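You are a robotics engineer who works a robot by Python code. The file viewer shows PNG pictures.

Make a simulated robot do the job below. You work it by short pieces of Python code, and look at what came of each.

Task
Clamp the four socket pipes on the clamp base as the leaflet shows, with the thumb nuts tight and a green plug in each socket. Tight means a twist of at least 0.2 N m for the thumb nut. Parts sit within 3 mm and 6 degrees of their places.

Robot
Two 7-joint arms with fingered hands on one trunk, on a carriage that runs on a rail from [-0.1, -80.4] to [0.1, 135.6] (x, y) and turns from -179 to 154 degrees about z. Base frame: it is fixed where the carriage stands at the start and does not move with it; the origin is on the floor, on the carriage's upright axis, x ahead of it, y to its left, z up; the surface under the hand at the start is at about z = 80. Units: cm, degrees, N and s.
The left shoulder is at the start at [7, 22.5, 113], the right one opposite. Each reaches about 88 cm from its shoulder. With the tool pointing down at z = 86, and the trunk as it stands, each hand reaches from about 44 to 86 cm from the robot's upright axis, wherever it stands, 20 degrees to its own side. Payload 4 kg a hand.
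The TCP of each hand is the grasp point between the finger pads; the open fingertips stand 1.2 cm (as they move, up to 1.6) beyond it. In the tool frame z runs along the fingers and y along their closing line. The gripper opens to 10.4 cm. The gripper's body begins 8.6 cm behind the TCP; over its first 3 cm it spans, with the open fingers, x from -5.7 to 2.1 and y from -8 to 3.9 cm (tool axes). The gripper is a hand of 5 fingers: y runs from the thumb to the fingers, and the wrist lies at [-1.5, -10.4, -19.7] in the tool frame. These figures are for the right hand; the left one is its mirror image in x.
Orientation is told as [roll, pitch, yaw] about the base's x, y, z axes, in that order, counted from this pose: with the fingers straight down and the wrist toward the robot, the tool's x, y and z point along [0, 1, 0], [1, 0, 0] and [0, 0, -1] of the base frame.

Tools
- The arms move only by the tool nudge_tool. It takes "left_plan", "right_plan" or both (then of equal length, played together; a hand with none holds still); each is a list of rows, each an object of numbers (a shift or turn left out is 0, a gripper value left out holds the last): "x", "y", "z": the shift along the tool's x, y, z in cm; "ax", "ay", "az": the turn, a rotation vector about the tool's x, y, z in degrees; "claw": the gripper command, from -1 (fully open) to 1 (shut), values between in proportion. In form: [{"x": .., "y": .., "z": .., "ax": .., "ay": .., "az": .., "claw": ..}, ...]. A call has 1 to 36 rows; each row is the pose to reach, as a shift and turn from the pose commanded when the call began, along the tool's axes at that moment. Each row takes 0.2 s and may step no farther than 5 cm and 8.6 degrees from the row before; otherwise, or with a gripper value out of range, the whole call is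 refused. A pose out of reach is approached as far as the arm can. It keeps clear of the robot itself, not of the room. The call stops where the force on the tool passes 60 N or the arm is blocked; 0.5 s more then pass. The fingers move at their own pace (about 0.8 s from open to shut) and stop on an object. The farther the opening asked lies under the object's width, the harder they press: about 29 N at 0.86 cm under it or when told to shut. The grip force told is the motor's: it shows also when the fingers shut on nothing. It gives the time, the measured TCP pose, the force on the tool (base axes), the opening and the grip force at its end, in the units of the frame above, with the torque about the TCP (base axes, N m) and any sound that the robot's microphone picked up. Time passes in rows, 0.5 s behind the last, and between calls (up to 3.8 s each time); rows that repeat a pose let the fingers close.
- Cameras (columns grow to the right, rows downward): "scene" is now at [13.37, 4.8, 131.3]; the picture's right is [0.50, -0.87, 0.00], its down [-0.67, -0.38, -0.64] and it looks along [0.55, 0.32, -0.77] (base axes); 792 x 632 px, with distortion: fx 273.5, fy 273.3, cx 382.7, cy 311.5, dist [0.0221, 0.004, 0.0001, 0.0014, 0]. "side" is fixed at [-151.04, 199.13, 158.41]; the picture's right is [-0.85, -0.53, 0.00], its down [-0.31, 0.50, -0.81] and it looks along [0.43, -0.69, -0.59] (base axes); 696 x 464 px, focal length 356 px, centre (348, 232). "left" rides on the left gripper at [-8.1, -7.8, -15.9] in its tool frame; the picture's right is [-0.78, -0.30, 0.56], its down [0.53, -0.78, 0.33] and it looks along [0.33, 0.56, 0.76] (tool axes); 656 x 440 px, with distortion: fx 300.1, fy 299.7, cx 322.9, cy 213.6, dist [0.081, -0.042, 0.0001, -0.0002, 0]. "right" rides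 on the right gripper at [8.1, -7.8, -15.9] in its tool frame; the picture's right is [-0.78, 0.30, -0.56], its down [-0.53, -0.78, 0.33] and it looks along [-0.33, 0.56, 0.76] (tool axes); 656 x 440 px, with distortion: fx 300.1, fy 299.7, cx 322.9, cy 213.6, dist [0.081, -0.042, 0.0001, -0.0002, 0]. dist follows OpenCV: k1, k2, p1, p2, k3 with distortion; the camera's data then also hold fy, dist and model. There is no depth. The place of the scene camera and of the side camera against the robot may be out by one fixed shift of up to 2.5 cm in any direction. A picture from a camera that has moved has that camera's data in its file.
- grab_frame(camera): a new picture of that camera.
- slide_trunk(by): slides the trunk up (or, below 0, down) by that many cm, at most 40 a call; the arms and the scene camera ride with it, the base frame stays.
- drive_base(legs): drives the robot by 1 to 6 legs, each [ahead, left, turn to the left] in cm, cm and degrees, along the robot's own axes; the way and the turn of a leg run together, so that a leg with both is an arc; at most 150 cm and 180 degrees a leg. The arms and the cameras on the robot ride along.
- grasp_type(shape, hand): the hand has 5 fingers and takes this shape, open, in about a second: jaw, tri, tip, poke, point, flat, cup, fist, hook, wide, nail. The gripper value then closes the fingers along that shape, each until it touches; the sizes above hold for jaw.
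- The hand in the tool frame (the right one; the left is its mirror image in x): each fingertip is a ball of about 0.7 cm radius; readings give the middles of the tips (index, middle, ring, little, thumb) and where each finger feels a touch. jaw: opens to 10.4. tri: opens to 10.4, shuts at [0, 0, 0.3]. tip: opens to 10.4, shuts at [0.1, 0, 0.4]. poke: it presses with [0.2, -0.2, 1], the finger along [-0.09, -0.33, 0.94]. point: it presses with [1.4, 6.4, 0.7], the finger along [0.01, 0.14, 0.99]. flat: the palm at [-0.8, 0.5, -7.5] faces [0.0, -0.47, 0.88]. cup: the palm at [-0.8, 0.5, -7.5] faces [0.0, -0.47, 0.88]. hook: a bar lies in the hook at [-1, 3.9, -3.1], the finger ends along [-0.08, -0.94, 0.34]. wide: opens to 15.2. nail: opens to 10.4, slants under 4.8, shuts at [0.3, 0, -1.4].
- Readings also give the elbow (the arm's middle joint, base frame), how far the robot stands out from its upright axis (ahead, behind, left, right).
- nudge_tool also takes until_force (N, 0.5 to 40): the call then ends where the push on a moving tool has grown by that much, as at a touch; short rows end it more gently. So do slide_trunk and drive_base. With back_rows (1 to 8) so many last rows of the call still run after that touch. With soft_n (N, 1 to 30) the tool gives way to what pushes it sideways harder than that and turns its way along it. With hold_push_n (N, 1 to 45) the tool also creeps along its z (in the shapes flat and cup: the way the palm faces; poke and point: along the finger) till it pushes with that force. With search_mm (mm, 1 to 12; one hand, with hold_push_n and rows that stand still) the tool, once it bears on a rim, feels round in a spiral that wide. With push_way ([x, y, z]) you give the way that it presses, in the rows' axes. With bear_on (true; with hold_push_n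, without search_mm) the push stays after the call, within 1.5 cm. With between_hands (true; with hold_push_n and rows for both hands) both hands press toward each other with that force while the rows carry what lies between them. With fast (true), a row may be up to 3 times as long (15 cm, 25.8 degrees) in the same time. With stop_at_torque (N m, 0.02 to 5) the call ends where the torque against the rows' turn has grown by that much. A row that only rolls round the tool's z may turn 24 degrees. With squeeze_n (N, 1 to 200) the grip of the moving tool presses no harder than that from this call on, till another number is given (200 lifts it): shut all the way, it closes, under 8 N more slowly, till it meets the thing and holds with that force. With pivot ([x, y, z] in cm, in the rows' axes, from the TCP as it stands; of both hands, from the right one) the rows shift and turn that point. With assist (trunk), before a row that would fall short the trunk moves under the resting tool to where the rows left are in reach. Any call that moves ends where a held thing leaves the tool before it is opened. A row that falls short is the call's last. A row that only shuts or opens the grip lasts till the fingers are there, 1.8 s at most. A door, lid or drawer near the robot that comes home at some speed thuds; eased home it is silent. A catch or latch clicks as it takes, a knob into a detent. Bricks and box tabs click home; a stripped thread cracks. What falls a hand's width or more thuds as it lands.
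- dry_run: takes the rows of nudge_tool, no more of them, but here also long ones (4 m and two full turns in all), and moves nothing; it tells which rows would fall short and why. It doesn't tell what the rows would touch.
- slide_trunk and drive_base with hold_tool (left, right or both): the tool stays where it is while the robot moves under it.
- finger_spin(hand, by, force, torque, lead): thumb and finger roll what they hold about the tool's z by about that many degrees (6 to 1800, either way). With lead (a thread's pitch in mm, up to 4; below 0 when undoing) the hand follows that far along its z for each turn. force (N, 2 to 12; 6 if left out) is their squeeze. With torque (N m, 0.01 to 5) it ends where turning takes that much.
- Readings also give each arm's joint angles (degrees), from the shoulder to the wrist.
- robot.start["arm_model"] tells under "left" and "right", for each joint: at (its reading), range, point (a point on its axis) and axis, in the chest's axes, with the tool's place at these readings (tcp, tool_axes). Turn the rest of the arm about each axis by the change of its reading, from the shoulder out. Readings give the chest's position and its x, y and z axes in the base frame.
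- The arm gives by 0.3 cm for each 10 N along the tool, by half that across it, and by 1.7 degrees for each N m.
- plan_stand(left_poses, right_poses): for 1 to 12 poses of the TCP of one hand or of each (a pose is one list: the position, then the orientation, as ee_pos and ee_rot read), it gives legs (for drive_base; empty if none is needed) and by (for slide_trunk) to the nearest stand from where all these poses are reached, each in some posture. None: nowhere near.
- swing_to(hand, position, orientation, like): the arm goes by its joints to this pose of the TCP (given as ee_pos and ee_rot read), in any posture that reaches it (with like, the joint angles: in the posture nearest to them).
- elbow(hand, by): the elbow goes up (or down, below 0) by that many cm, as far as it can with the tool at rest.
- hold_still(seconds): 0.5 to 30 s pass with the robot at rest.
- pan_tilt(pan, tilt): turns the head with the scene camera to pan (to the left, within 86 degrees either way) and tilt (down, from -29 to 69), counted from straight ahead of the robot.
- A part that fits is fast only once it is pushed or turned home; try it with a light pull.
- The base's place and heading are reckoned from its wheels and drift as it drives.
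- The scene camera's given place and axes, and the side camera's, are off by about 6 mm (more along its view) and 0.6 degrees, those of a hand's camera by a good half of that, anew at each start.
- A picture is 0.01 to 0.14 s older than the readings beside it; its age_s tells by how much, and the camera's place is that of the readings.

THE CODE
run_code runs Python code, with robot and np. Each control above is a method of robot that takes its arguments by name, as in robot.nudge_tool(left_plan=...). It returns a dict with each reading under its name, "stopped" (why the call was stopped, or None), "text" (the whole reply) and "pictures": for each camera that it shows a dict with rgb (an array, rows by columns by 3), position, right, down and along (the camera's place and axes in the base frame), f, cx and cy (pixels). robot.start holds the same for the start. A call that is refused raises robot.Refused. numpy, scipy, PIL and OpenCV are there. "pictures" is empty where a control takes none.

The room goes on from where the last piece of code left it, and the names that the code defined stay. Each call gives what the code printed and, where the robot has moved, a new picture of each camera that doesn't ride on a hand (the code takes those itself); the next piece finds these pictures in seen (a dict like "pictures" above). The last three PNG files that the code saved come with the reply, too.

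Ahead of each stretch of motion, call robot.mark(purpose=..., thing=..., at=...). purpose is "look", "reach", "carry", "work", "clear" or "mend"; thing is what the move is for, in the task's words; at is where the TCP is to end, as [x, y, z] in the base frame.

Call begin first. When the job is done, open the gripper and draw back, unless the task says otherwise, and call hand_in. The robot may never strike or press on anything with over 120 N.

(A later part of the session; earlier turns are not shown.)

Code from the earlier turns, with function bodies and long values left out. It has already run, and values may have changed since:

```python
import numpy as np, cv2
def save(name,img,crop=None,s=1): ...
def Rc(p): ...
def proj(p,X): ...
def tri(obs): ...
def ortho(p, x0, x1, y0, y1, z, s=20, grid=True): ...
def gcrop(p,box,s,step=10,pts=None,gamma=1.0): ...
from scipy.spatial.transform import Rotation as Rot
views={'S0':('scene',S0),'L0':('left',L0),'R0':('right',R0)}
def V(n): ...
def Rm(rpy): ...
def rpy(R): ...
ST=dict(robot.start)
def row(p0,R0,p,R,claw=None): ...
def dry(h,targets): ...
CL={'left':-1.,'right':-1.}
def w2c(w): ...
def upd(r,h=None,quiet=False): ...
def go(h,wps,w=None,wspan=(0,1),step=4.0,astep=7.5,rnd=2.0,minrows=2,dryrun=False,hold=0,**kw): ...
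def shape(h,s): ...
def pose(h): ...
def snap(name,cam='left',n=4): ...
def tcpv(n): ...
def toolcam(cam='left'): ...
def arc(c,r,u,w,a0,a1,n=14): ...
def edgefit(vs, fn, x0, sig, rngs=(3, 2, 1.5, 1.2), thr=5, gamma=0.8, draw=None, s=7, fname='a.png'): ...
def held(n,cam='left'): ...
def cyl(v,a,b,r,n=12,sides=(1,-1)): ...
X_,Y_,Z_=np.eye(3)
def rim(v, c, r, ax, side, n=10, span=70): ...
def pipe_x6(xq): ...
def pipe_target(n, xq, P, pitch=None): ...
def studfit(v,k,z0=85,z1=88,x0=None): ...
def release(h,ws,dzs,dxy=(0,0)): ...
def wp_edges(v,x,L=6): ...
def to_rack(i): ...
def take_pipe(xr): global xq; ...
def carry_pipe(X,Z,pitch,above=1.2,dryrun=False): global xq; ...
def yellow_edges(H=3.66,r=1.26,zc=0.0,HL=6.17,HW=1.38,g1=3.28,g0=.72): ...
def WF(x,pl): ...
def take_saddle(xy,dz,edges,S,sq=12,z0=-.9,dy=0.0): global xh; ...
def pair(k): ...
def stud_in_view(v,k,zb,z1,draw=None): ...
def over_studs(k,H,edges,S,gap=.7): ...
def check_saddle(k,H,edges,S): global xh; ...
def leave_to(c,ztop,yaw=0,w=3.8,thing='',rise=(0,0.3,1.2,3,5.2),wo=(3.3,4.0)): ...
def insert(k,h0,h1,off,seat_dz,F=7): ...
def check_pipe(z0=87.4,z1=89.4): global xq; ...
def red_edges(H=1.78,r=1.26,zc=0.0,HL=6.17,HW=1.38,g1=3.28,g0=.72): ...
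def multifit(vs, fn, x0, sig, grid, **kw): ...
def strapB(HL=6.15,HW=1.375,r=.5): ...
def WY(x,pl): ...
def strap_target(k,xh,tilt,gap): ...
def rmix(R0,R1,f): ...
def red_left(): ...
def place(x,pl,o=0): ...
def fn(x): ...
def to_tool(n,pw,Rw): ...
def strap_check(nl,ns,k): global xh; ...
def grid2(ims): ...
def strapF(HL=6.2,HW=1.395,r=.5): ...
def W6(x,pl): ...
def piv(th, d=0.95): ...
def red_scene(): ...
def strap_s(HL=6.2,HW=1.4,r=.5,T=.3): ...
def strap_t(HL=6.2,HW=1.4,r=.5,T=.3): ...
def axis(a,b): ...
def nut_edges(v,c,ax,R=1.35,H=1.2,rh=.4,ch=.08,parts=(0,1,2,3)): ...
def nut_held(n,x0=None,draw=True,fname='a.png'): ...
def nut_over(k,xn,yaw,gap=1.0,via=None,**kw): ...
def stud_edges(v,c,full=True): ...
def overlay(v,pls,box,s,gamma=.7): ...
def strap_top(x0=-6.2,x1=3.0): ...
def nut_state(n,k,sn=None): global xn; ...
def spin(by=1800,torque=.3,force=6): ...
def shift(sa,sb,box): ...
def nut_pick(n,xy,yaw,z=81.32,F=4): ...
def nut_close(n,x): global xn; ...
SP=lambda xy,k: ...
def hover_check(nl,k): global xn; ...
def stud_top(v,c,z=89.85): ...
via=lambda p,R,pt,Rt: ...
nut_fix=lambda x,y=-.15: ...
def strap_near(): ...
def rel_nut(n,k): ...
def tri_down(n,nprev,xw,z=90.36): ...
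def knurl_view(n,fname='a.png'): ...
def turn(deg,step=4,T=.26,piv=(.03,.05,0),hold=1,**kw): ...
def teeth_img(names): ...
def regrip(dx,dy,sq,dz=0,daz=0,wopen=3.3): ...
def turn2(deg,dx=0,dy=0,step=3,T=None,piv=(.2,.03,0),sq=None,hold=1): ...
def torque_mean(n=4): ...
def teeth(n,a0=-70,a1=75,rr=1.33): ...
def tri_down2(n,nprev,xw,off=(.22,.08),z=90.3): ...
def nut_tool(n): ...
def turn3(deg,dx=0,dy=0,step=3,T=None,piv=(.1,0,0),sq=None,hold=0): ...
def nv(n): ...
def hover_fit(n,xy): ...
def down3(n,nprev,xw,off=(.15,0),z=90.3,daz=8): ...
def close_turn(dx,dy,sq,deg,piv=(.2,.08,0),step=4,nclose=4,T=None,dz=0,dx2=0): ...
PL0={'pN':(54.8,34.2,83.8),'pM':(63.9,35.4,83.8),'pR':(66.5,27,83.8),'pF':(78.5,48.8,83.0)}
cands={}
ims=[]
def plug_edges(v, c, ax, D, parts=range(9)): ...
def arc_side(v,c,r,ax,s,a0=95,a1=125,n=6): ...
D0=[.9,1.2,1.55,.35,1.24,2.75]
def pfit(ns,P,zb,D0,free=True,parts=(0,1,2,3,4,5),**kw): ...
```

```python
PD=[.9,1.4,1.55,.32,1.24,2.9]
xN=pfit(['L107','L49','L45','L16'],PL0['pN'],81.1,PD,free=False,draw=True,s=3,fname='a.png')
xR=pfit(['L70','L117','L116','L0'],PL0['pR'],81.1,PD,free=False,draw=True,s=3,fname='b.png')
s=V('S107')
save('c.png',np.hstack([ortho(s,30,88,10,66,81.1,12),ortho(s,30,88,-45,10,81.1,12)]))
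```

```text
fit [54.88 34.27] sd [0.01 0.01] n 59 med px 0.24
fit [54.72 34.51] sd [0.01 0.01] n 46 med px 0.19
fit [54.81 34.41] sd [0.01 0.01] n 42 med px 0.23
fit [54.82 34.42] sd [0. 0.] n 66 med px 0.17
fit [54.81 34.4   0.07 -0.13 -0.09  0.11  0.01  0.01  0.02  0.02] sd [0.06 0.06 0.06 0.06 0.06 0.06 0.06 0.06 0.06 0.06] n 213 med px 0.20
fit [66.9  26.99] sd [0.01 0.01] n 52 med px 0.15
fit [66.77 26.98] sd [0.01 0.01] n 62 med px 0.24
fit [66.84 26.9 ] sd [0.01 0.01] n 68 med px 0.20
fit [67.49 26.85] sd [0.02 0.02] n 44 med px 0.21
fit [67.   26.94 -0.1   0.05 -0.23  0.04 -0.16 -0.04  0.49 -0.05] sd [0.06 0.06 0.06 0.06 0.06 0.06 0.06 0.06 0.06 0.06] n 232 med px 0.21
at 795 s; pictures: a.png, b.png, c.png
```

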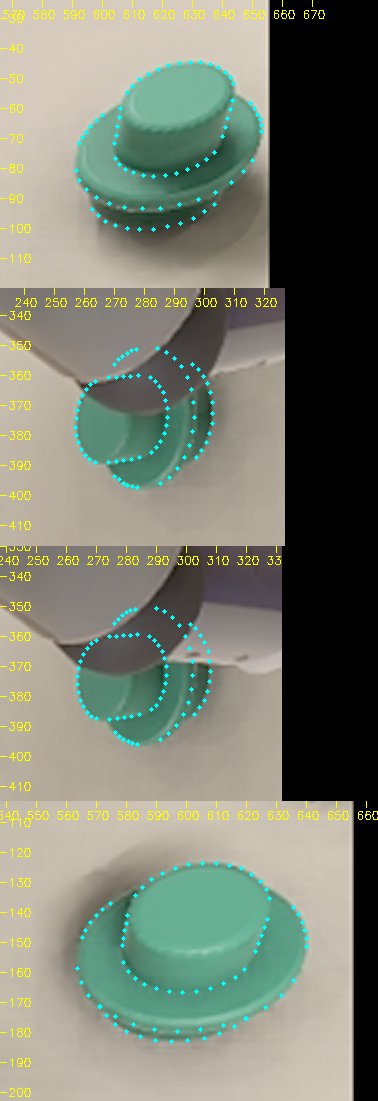

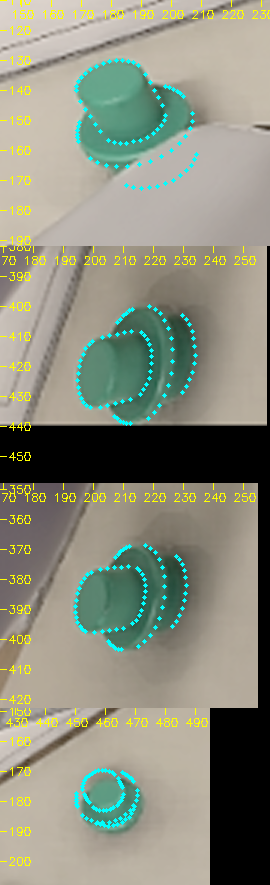

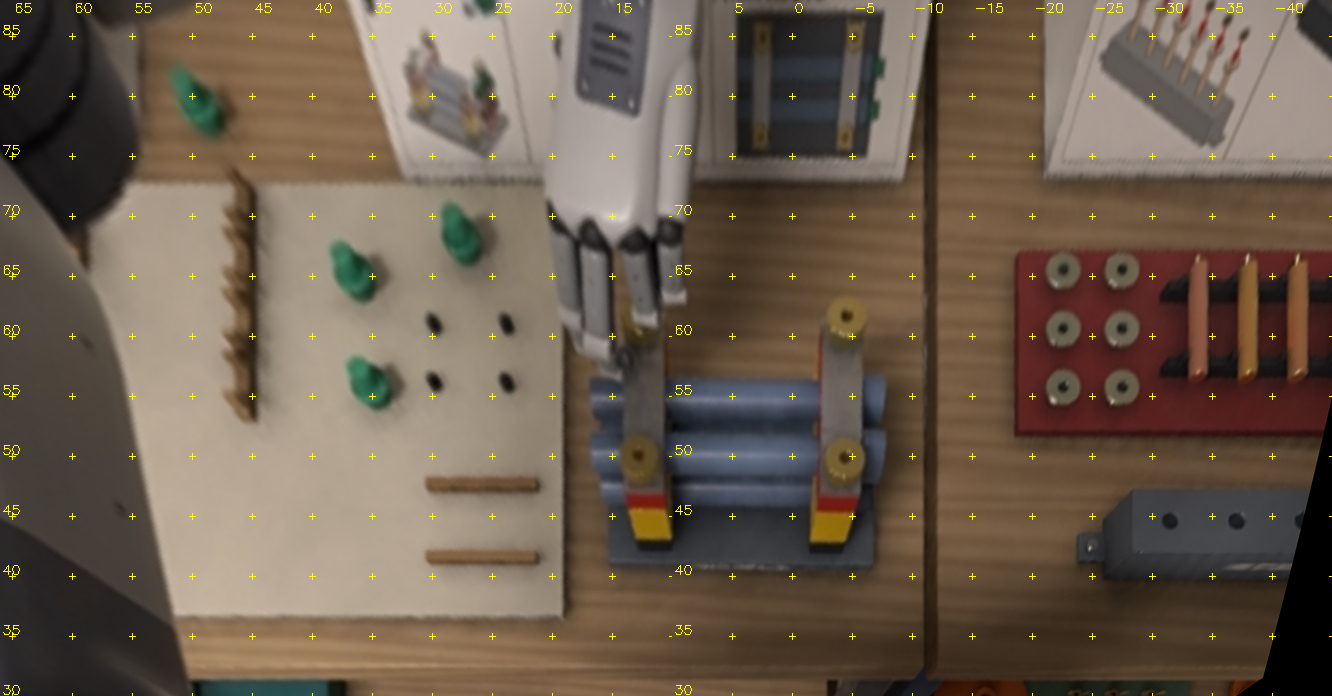

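```python
PLG={'pN':(54.81,34.4,84.0),'pM':(63.9,35.68,84.0),'pR':(66.82,26.96,84.0),'pF':(78.5,49.0,83.15)}
AL=42
def Rins(pitch,al=AL): return Rot.from_euler('y',pitch,degrees=True).as_matrix()@Rm([90-al,0,0])
for pt in(0,10,-10):
    R=Rins(pt); print(pt,rpy(R),'cam',R@[-8.1,-7.8,-15.9],'wrist',R@[1.5,-10.4,-19.7])
pick=[54.8,34.4,83.7,-AL,0,0]
for pt in (0,12,25):
  for sx in(45.9,49.9):
    T=[[43.2,11.4,96,0,0,-110],[52,30,92,-AL,0,0],pick,[54,30,96,-30,0,0],[sx,-11,96,*rpy(Rins(pt))],[sx,-11,83.6,*rpy(Rins(pt))],[sx,-7,83.6,*rpy(Rins(pt))]]
    print(pt,sx,dry('left',T)[:400])
```

```text
0 [48.  0.  0.] cam [ -7.8  -17.24   4.62] wrist [-10.4  -13.64  14.3 ]
10 [48. 10.  0.] cam [ -6.88 -17.24   5.9 ] wrist [ -7.76 -13.64  15.89]
-10 [ 48. -10.   0.] cam [ -8.48 -17.24   3.2 ] wrist [-12.72 -13.64  12.27]
0 45.9 left hand would fall short: row 5, 6 (row 5: the arm would meet the robot's body; short by 1.8 cm and 3.0 degrees; another posture of the arm reaches the last pose; with assist the robot looks for a place from which the rows are in reach)
left fingertips at the last pose, as now bent (base frame): [[47.3, -7.2, 82.6], [47.2, -6.0, 83.9], [45.3, -10.1, 89.7], [45.1, -9.6, 90.9], [44.1, -6.8, 83.3]]
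0 49.9 left hand would fall short: row 5, 6 (row 5: the arm would meet the robot's body; short by 2.2 cm and 4.0 degrees; another posture of the arm reaches the last pose; with assist the robot looks for a place from which the rows are in reach)
left fingertips at the last pose, as now bent (base frame): [[51.3, -7.3, 82.6], [51.2, -6.1, 83.9], [49.3, -10.1, 89.7], [49.1, -9.7, 91.0], [48.1, -6.9, 83.3]]
12 45.9 left hand would fall short: row 5, 6 (row 5: the arm would meet the robot's body; short by 1.6 cm and 3.0 degrees; another posture of the arm reaches the last pose; with assist the robot looks for a place from which the rows are in reach)
left fingertips at the last pose, as now bent (base frame): [[47.1, -7.2, 82.3], [47.3, -6.0, 83.6], [46.6, -10.1, 89.7], [46.6, -9.7, 90.9], [44.1, -6.8, 83.6]]
12 49.9 left hand would fall short: row 5, 6 (row 5: the arm would meet the robot's body; short by 2.1 cm and 4.0 degrees; another posture of the arm reaches the last pose; with assist the robot looks for a place from which the rows are in reach)
left fingertips at the last pose, as now bent (base frame): [[51.1, -7.3, 82.3], [51.3, -6.1, 83.6], [50.6, -10.1, 89.7], [50.6, -9.7, 90.9], [48.1, -6.9, 83.7]]
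25 45.9 left hand would fall short: row 5, 6 (row 5: the arm would meet the robot's body; short by 1.7 cm and 3.0 degrees; another posture of the arm reaches the last pose; with assist the robot looks for a place from which the rows are in reach)
left fingertips at the last pose, as now bent (base frame): [[46.8, -7.2, 82.0], [47.3, -6.0, 83.3], [47.9, -10.1, 89.3], [48.3, -9.7, 90.5], [44.2, -6.8, 84.0]]
25 49.9 left hand would fall short: row 5, 6, 7 (row 5: the arm would meet the other arm; short by 11.5 cm and 27.0 degrees; another posture of the arm reaches the last pose; with assist the robot looks for a place from which the rows are in reach)
left fingertips at the last pose, as now bent (base frame): [[50.8, -7.3, 82.0], [51.3, -6.1, 83.3], [51.9, -10.1, 89.3], [52.3, -9.7, 90.5], [48.2, -6.9, 84.0
at 795 s; pictures: scene, side
```

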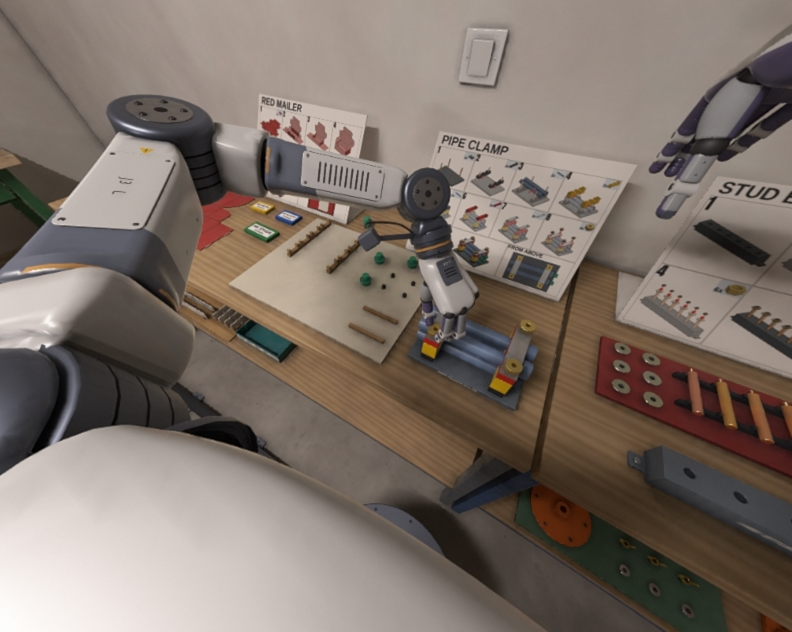

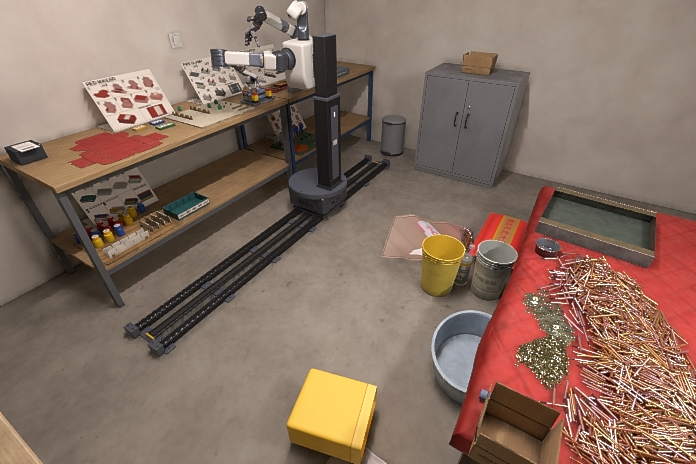

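```python
def dryrot(T,th,dy=0):
    Rz=Rot.from_euler('z',-th,degrees=True).as_matrix(); p0,R0=pose('left')
    rows=[row(p0,R0,Rz@(np.array(t[:3])-[0,dy,0]),Rz@Rm(t[3:])) for t in T]
    return robot.dry_run(left_plan=rows)['text'].split('\n')[0][:260]
for th in(-15,-25,-35):
    print('turn',th)
    for k,yaw in(('pN',0),('pM',0),('pR',0),('pF',0),('pF',25)):
        P=np.array(PLG[k])-[0,0,.3]; sx=49.9
        T=[[43.2,11.4,96,0,0,-90],[*(P+[-2,-2,9]),-AL,0,yaw],[*P,-AL,0,yaw],[*(P+[-2,-4,12]),-30,0,yaw],[sx,-12,96,48,10,0],[sx,-12,83.6,48,10,0],[sx,-7,83.6,48,10,0]]
        print(' ',k,yaw,dryrot(T,th))
```

```text
turn -15
  pN 0 every row is in reach
  pM 0 every row is in reach
  pR 0 left hand would fall short: row 5 (row 5: the arm would meet the other arm; short by 4.8 cm and 11.0 degrees; another posture of the arm reaches the last pose; with assist the robot looks for a place from which the rows are in reach)
  pF 0 left hand would fall short: row 2, 3, 4, 5, 6 (row 2: joint 4 at its end (1 is at the shoulder); short by 3.4 cm and 7.0 degrees; another posture of the arm reaches the last pose; with assist the robot looks for a place from which the rows are in reach)
  pF 25 left hand would fall short: row 5, 6 (row 5: the arm would meet the other arm; short by 7.0 cm and 11.0 degrees; another posture of the arm reaches the last pose; with assist the robot looks for a place from which the rows are in reach)
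turn -25
  pN 0 left hand would fall short: row 5 (row 5: the arm would meet the other arm; short by 1.1 cm and 2.0 degrees; another posture of the arm reaches the last pose; with assist the robot looks for a place from which the rows are in reach)
  pM 0 left hand would fall short: row 5 (row 5: the arm would meet the other arm; short by 1.2 cm and 2.0 degrees; another posture of the arm reaches the last pose; with assist the robot looks for a place from which the rows are in reach)
  pR 0 left hand would fall short: row 5 (row 5: the arm would meet the other arm; short by 1.2 cm and 3.0 degrees; another posture of the arm reaches the last pose; with assist the robot looks for a place from which the rows are in reach)
  pF 0 left hand would fall short: row 2, 3, 4, 5 (row 2: joint 5 at its end (1 is at the shoulder); short by 1.8 cm and 4.0 degrees; another posture of the arm reaches the last pose; with assist the robot looks for a place from which the rows are in reach)
  pF 25 left hand would fall short: row 5 (row 5: the arm would meet the other arm; short by 1.1 cm and 2.0 degrees; another posture of the arm reaches the last pose; with assist the robot looks for a place from which the rows are in reach)
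turn -35
  pN 0 every row is in reach
  pM 0 every row is in reach
  pR 0 every row is in reach
  pF 0 left hand would fall short: row 2, 3, 4 (row 2: the arm is stretched; short by 2.1 cm and 4.0 degrees; another posture of the arm reaches the last pose; with assist the robot looks for a place from which the rows are in reach)
  pF 25 every row is in reach
at 795 s; pictures: scene, side
```

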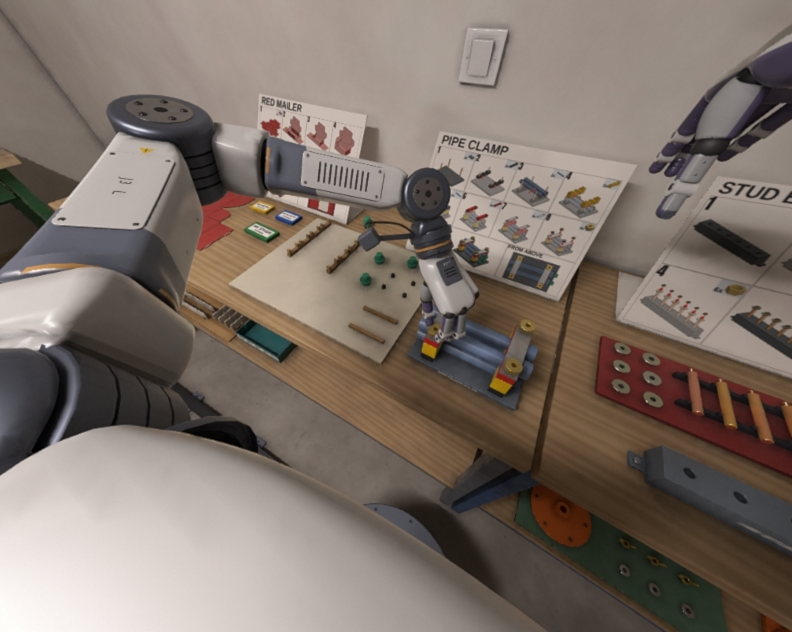

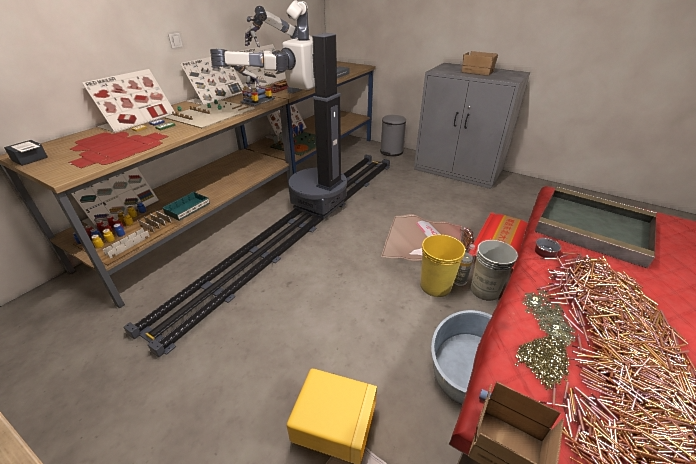

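```python
robot.mark(purpose='clear',thing='thumb nut (near left)',at=[43.3,11.4,94.5])
CL['left']=1
r=release('left',[3.2,4.2,4.2,4.2,4.2],[0,.2,1.2,2.6,4.2])
robot.mark(purpose='reach',thing='green plug',at=[54.8,34.6,83.7])
shape('left','tip')
TIPP=np.array([-.08,0,.15])
def pick_pose(P,yaw=0,al=AL,depth=.55):
    R=Rm([-al,0,yaw]); return np.array(P)-[0,0,depth]-R@TIPP,R
pp,Rp=pick_pose(PLG['pN'])
r=go('left',[[48,24,95,-20,0,-55],(pp+[0,0,3.2],Rp)],w=3.6,wspan=(0,.7),rnd=5,hold=1)
def plug_look(n,P,zb,parts=(0,1,2,3,4),s=6):
    v=snap(n,n=6); p,R=tcpv(n); print(p,rpy(R),ST['left_joint angles'])
    y=multifit([v],lambda y:[plug_edges(v,y,Z_,PD,parts)],np.r_[P[:2],zb+PD[5]],[.3,.3,.03],[(0,np.arange(-.8,.81,.1)),(1,np.arange(-.8,.81,.1))],draw=(260,190,420,350),s=s)
    print('in tool',R.T@(y-p)); return y
y=plug_look('L141',PLG['pN'],81.1)
s=snap('S141','scene',4); u=proj(s,pp+[0,2,4])[0]; save('b.png',gcrop(s,(u[0]-60,u[1]-60,u[0]+60,u[1]+50),7,gamma=.7))
```

```text
t 797.2 stop: None | pos [43.42, 11.38, 94.53] rot [0.0, 0.1, -119.9] F [0.5, 0.1, -0.3] T [0.01, 0.02, 0.0] w 4.35 grip 0.1
t 798.1 stop: None | pos [43.45, 11.38, 94.51] rot [0.0, 0.0, -119.9] F [-0.4, -0.5, -0.5] T [0.0, 0.0, -0.02] w 9.73 grip 0.0
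[[0.0, 5.84, 0.2], [0.91, -0.44, -4.33], [2.51, -0.68, -5.48], [3.6, -0.81, -6.21], [-0.02, -5.72, 0.2]]
t 802.5 stop: None | pos [54.73, 34.65, 86.81] rot [-41.9, 0.1, 0.0] F [0.2, 0.2, -0.7] T [0.06, -0.02, 0.0] w 3.52 grip 0.0
[54.76 34.49 86.95] [-41.92   0.16  -0.15] [95.6, 77.8, -119.9, 94.7, 143.8, -24.6, -11.3]
fit [54.86 34.36 84.01] sd [0.02 0.01 0.03] n 40 med px 0.20
in tool [1.86 0.11 2.28]
at 803 s; pictures: scene, side, a.png, b.png
```

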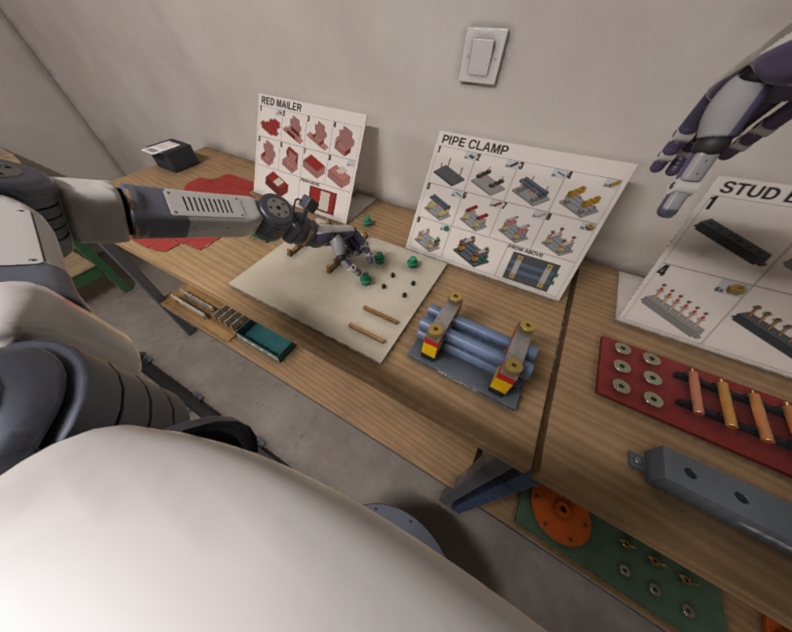

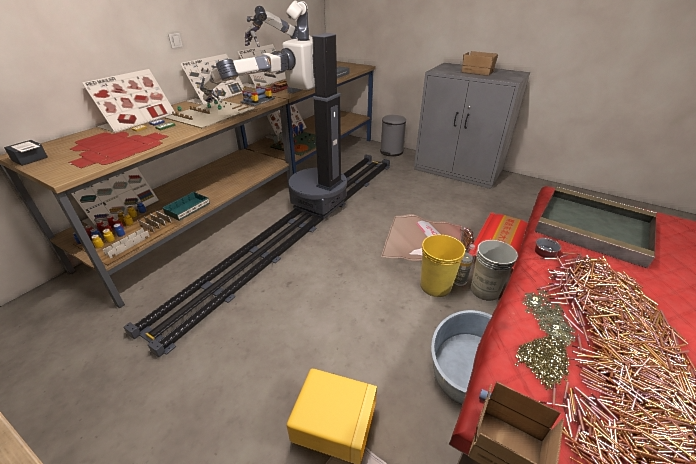

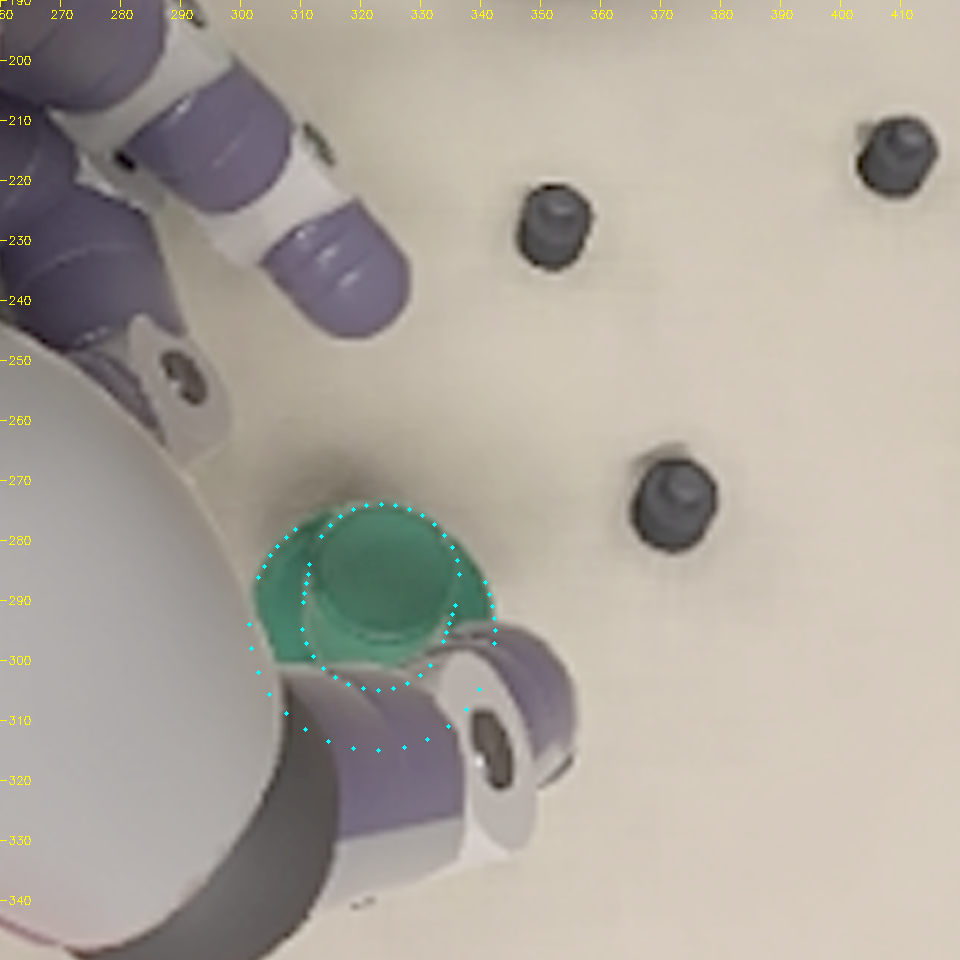

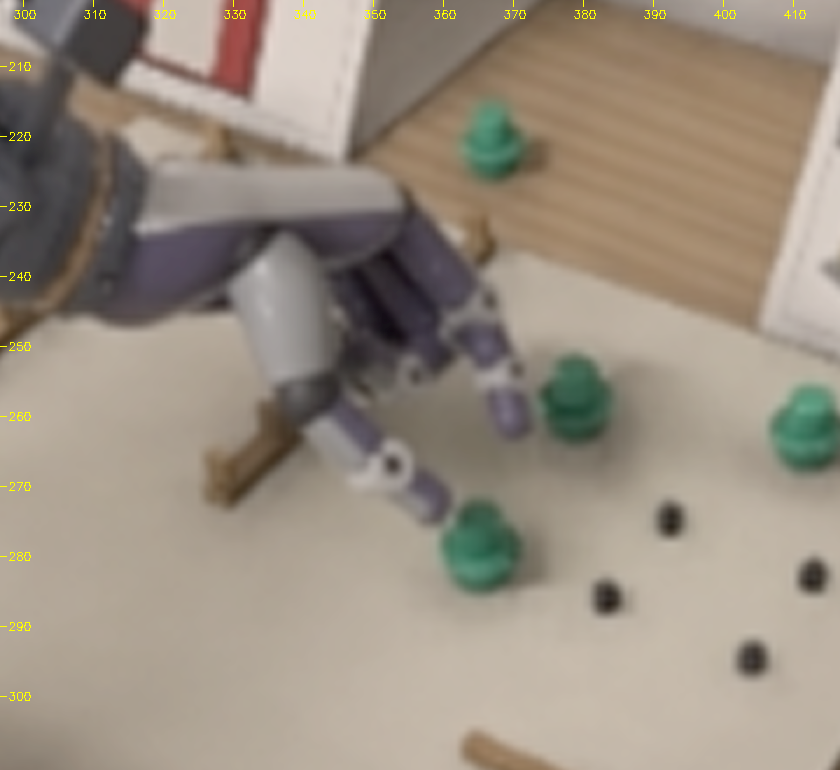

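```python
p,R=tcpv('L141')
X,e=tri([(V('L141'),(290,253)),(V('S141'),(355.3,253.5))]); print('middle PIP in tool',R.T@(X-p),e)
print(proj(toolcam(),[[-.08,2.46,.15],[-.08,-2.46,.15]]),ST['left_fingertips'])
def plug_down(n,nprev,y,yaw=0,al=AL,w=3.0):
    p,R=tcpv(nprev); pp,Rp=pick_pose(y,yaw,al); d=pp-p
    p0,R0=pose('left')
    rows=[row(p0,R0,p0+[d[0],d[1],d[2]*f],R0,w2c(3.6+(w-3.6)*f)) for f in (.15,.45,.75,1,1)]
    r=upd(robot.nudge_tool(left_plan=rows,until_force=4),'left'); CL['left']=w2c(w); print(r.get('left_touch'))
    y2=plug_look(n,y,y[2]-PD[5]); p,R=tcpv(n); pp,_=pick_pose(y2,yaw,al); print('off',pp-p); return y2,pp-p
y2,off=plug_down('L142','L141',y)
```

```text
middle PIP in tool [ 0.17  0.23 -3.44] [0.02, 0.02]
[[318.89 235.86]
 [342.96 304.72]] [[-0.03, 2.45, 0.39], [0.88, -0.35, -4.72], [2.51, -0.68, -5.48], [3.6, -0.81, -6.21], [-0.1, -2.55, 0.23]]
t 804.3 stop: None | pos [54.93, 34.59, 83.36] rot [-41.8, 0.1, -0.2] F [0.6, 0.0, 0.0] T [0.02, -0.01, 0.01] w 2.93 grip 0.1
None
[54.79 34.6  83.53] [-41.86   0.05  -0.34] [84.3, 76.2, -112.1, 91.9, 148.1, -23.1, -18.0]
fit [54.88 34.41 83.86] sd [0.03 0.02 0.06] n 59 med px 0.16
in tool [-0.36  0.1  -0.12]
off [ 0.1  -0.03 -0.16]
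at 804 s; pictures: scene, side, a.png
```

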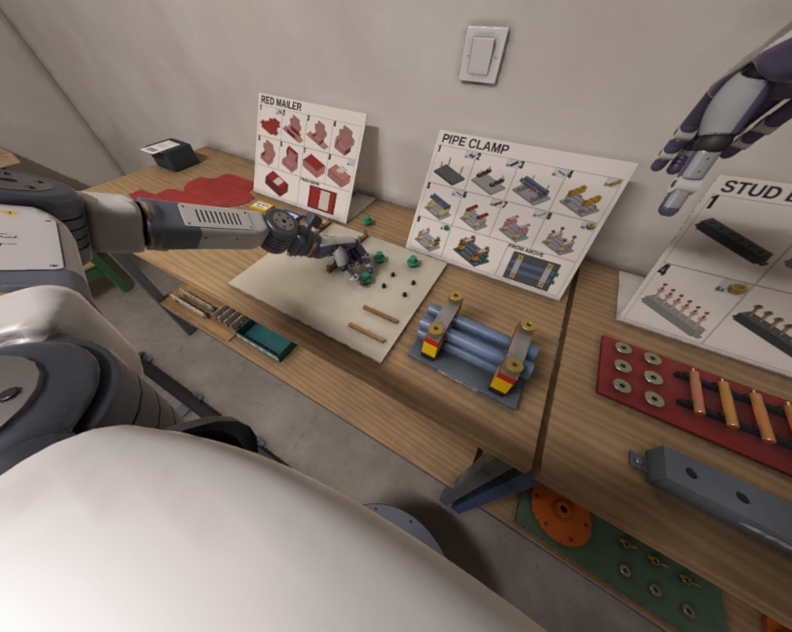

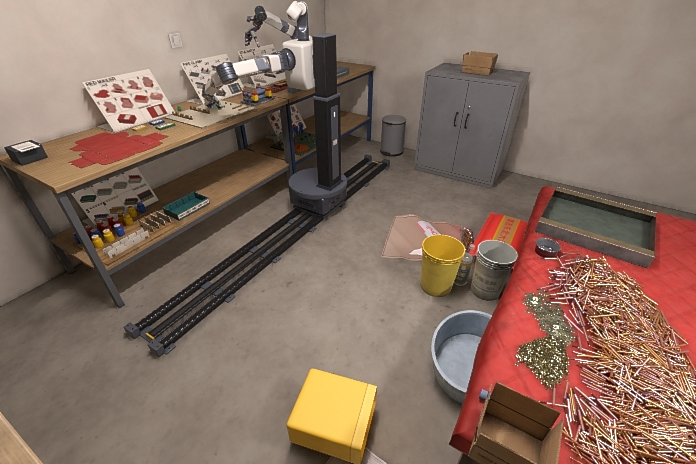

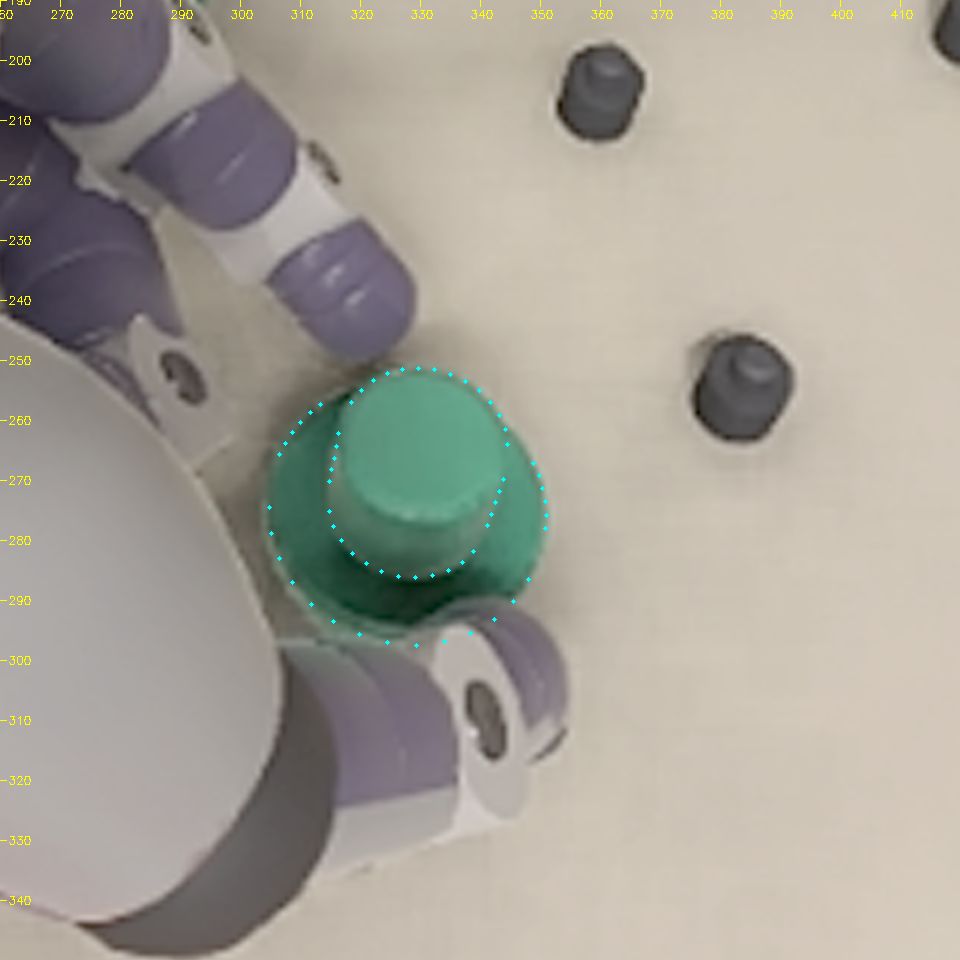

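```python
def plug_grab(off,sq=14,dz=0):
    p0,R0=pose('left')
    rows=[row(p0,R0,p0+[off[0]*.8,off[1]*.8,dz],R0,c) for c in(w2c(2.3),1,1,1,1)]
    r=upd(robot.nudge_tool(left_plan=rows,squeeze_n=sq),'left'); CL['left']=1
    print([r['left_fingertips'][i] for i in(0,4)],r['left_touch']); return r
def plug_held(n,x0=None,s=6,fname='a.png',parts=(0,1,2,3,4)):
    t=held(n); a=np.radians(AL)
    ax0=np.array([-np.sin(a),0,-np.cos(a)])
    def axf(x): return Rot.from_rotvec(np.radians([x[3]*np.cos(a),x[4],-x[3]*np.sin(a)])).as_matrix()@ax0
    if x0 is None: x0=np.r_[TIPP+.55*ax0,0,0]
    x=multifit([t],lambda x:[plug_edges(t,x[:3],axf(x),PD,parts)],x0,[.2,.1,.2,5,8],[(0,np.arange(-.4,.41,.1)),(1,np.arange(-.2,.21,.1)),(4,np.arange(-12,13,4))],draw=(280,210,390,330),s=s,fname=fname)
    return x[:3],axf(x),x
r=plug_grab(off)
robot.mark(purpose='carry',thing='green plug',at=[46,-7.2,83.6])
p0,R0=pose('left')
r=go('left',[(p0+[0,0,4],R0),(p0+[-2,-3,14],Rm([-5,0,20]))],rnd=2)
snap('L143',n=6); c_t,ax_t,xh=plug_held('L143'); print(c_t,ax_t,ST['left_fingertips'],ST['left_touch'])
```

```text
t 806.1 stop: None | pos [54.94, 34.61, 83.46] rot [-41.8, 0.1, -0.2] F [0.4, 0.3, 0.5] T [0.03, -0.01, -0.02] w 1.59 grip 12.4
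[[0.01, 1.6, 0.34], [-0.14, -1.36, 0.19]] [[0.41, 1.4, 0.96], None, None, None, [0.19, -1.02, 0.37]]
t 808.3 stop: None | pos [52.91, 31.53, 97.35] rot [-5.0, -0.1, 20.3] F [0.0, -0.7, 0.2] T [0.0, -0.01, 0.02] w 1.49 grip 14.2
fit [-0.28  0.15 -0.17  4.53  3.67] sd [0.04 0.04 0.07 1.   0.65] n 48 med px 0.16
[-0.28  0.15 -0.17] [-0.71  0.08 -0.7 ] [[-0.12, 1.32, 0.38], [0.76, -0.26, -5.93], [2.57, -0.5, -6.65], [3.66, -0.48, -7.18], [0.0, -1.4, 0.13]] [[0.04, 1.0, 0.38], None, None, None, [0.12, -0.94, 0.42]]
at 808 s; pictures: scene, side, a.png
```

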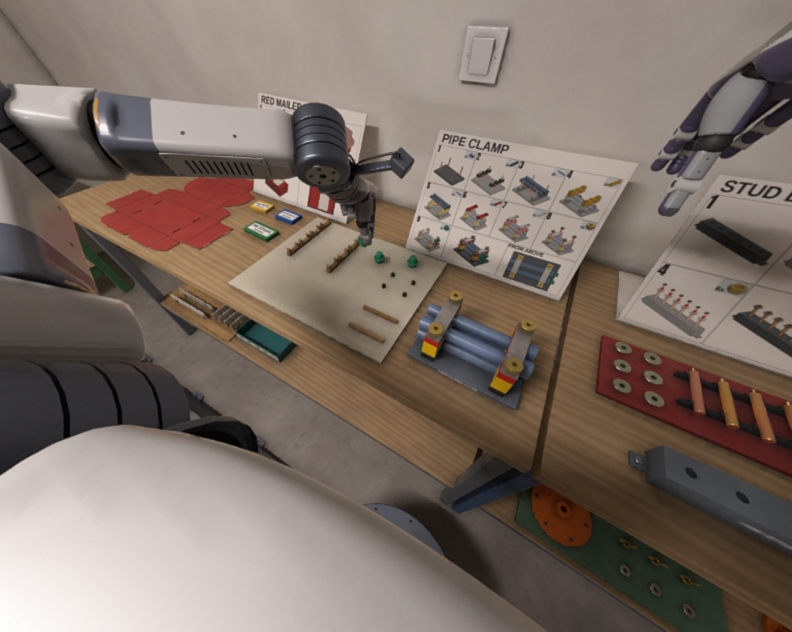

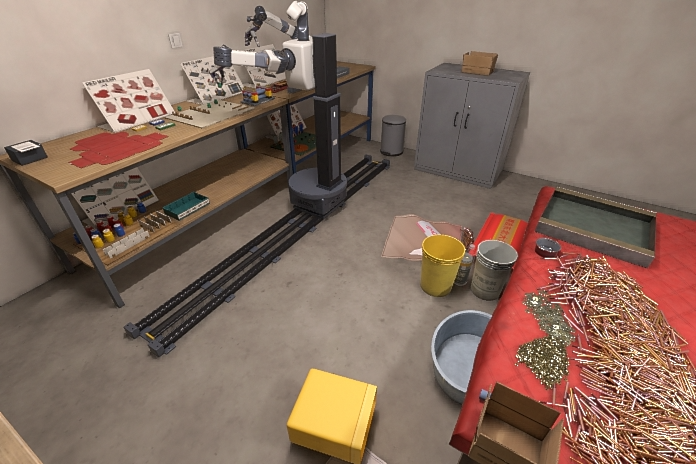

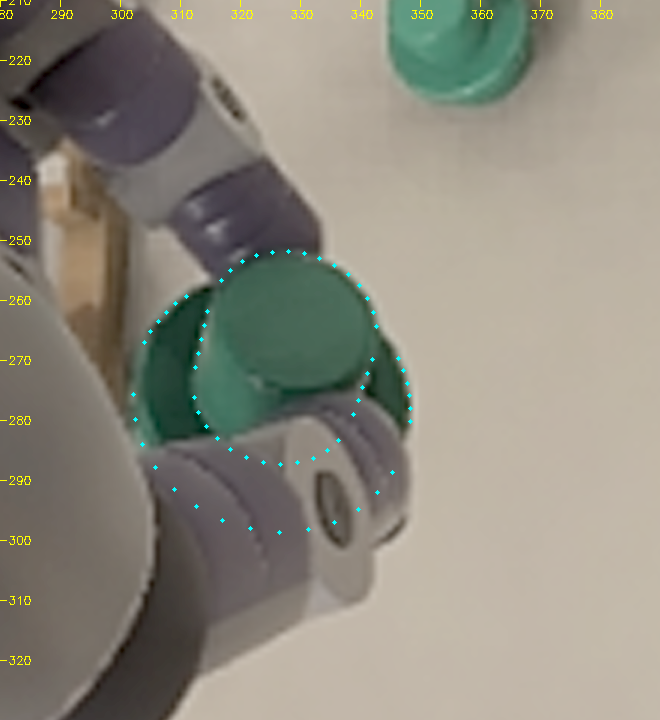

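```python
r=upd(robot.drive_base(legs=[[0,0,-35]]),'left'); print(r['text'][:1800])
s=snap('S144','scene',4); l=snap('L144',n=6); save('a.png',l['rgb'],s=1.5)
```

```text
t 810.2 stop: None | pos [61.61, -4.78, 97.26] rot [-4.9, 0.1, -14.9] F [0.6, -0.2, -0.5] T [0.03, 0.01, 0.03] w 1.48 grip 14.6
clock: 810.2
left_ee_pos: [61.61, -4.78, 97.26]
left_ee_rot: [-4.9, 0.1, -14.9]
left_wrist_force: [0.6, -0.2, -0.5]
left_ft_torque: [0.03, 0.01, 0.03]
left_width: 1.48
left_grip_force: 14.6
left_shape: tip
left_fingertips: [[-0.12, 1.32, 0.38], [0.76, -0.26, -5.93], [2.57, -0.5, -6.65], [3.66, -0.48, -7.18], [0.0, -1.4, 0.13]]
left_touch: [[0.13, 1.02, 0.44], -, -, -, [0.11, -0.89, 0.53]]
left_joint angles: [120.8, 68.6, -120.0, 120.6, 63.6, -68.5, 79.3]
left_elbow: [46.76, 32.46, 120.01]
right_ee_pos: [42.77, -39.22, 114.97]
right_ee_rot: [0.2, 0.0, -35.0]
right_wrist_force: [0.3, -0.4, 0.7]
right_ft_torque: [0.01, -0.03, 0.02]
right_width: 10.34
right_grip_force: 0.0
right_shape: jaw
right_fingertips: [[0.63, 5.79, 0.28], [-1.01, 5.84, 0.38], [-2.85, 5.98, -0.04], [-4.32, 5.67, -1.86], [0.04, -5.83, 0.24]]
right_joint angles: [99.8, 25.9, -66.0, 96.0, -113.6, 102.7, -117.7]
right_elbow: [10.5, -51.15, 120.0]
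trunk travel left (down, up): [-63.3, 30.7]
robot x, y, heading: [-0.06, -0.03, -35.2]
stands out: [69.1, 100.9, 136.3, 91.0]
chest position: [0.01, -0.26, 113.72]
chest axes: [[0.818, -0.5752, -0.0002], [0.5752, 0.818, 0.0009], [-0.0004, -0.0009, 1.0]]
head pan, tilt: [29.9, 50.3]
at 810 s; pictures: scene, side, a.png
```

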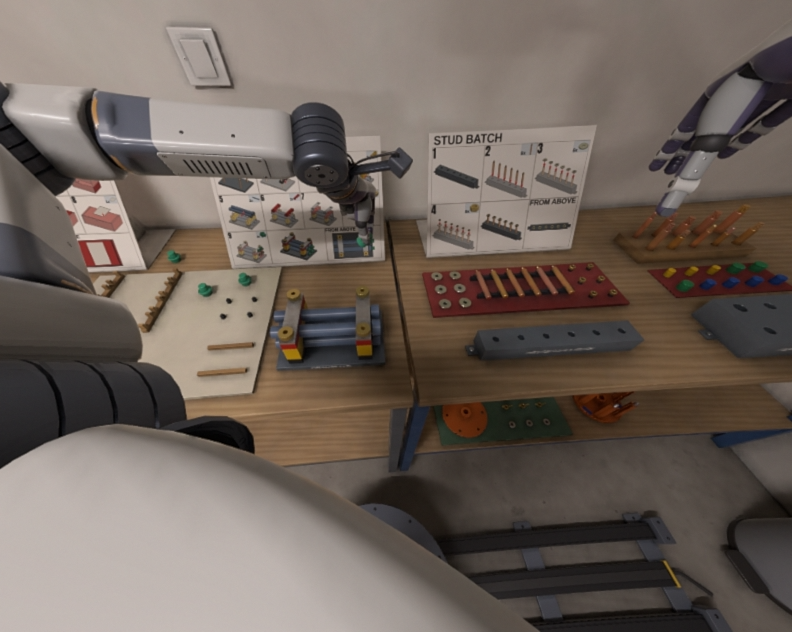

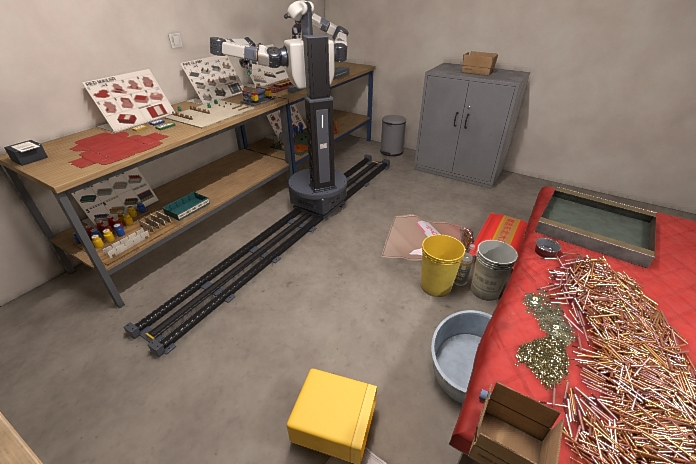

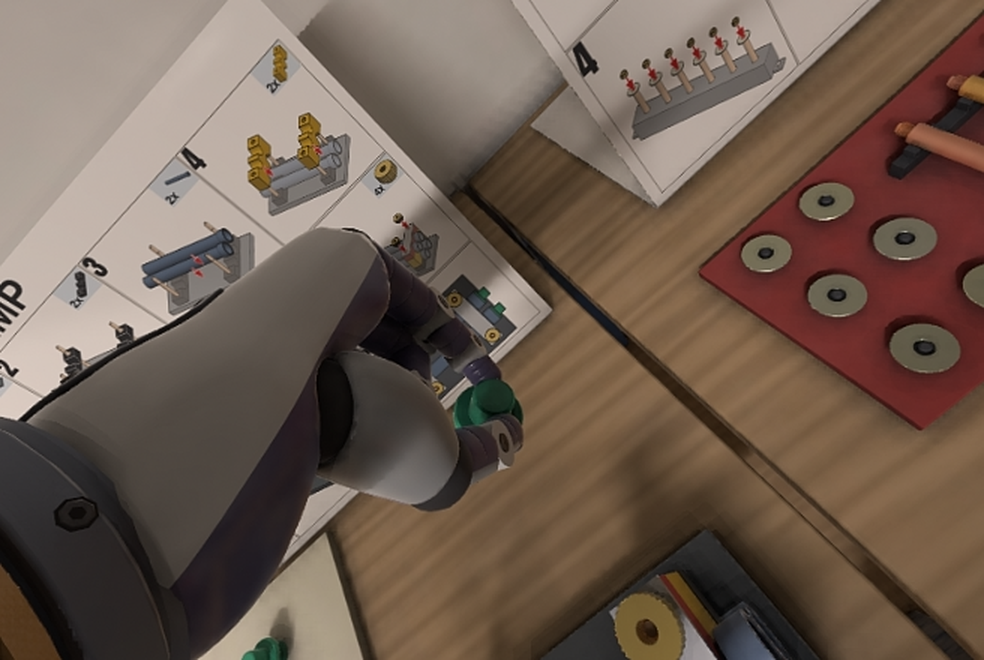

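```python
robot.mark(purpose='carry',thing='green plug',at=[49.8,-7.2,83.6])
Ri=Rot.from_euler('z',-.9,degrees=True).as_matrix()@Rins(10)
W=[[55,-11.5,95.5,25,5,-6],(np.array([49.8,-11,84.6]),Ri)]
go('left',W,rnd=4,dryrun=True)
r=go('left',W,rnd=4,hold=1)
l=snap('L145',n=6); s=snap('S145','scene',4); p,R=tcpv('L145'); print(p,rpy(R),ST['left_joint angles'])
save('a.png',l['rgb'],s=1.5); save('b.png',gcrop(l,(250,170,450,370),5,gamma=.7))
u=proj(s,[48,-7,85])[0]; save('c.png',gcrop(s,(u[0]-60,u[1]-60,u[0]+110,u[1]+60),6,gamma=.7))
```

```text
9 rows every row is in reach
left fingertips at the last pose, as now bent (base frame): [[51.1, -10.6, 84.0], [50.3, -14.7, 89.1], [50.4, -14.1, 90.8], [50.7, -13.7, 92.0], [48.5, -10.7, 84.7]]
t 812.6 stop: None | pos [49.82, -10.85, 84.4] rot [47.9, 10.0, -0.9] F [0.1, 0.0, -0.1] T [-0.01, 0.02, 0.02] w 1.43 grip 14.3
[ 49.69 -10.8   84.51] [47.9   9.99 -0.93] [100.0, 14.5, -126.5, 96.3, 81.9, -104.2, 92.9]
at 813 s; pictures: scene, side, a.png, b.png, c.png
```

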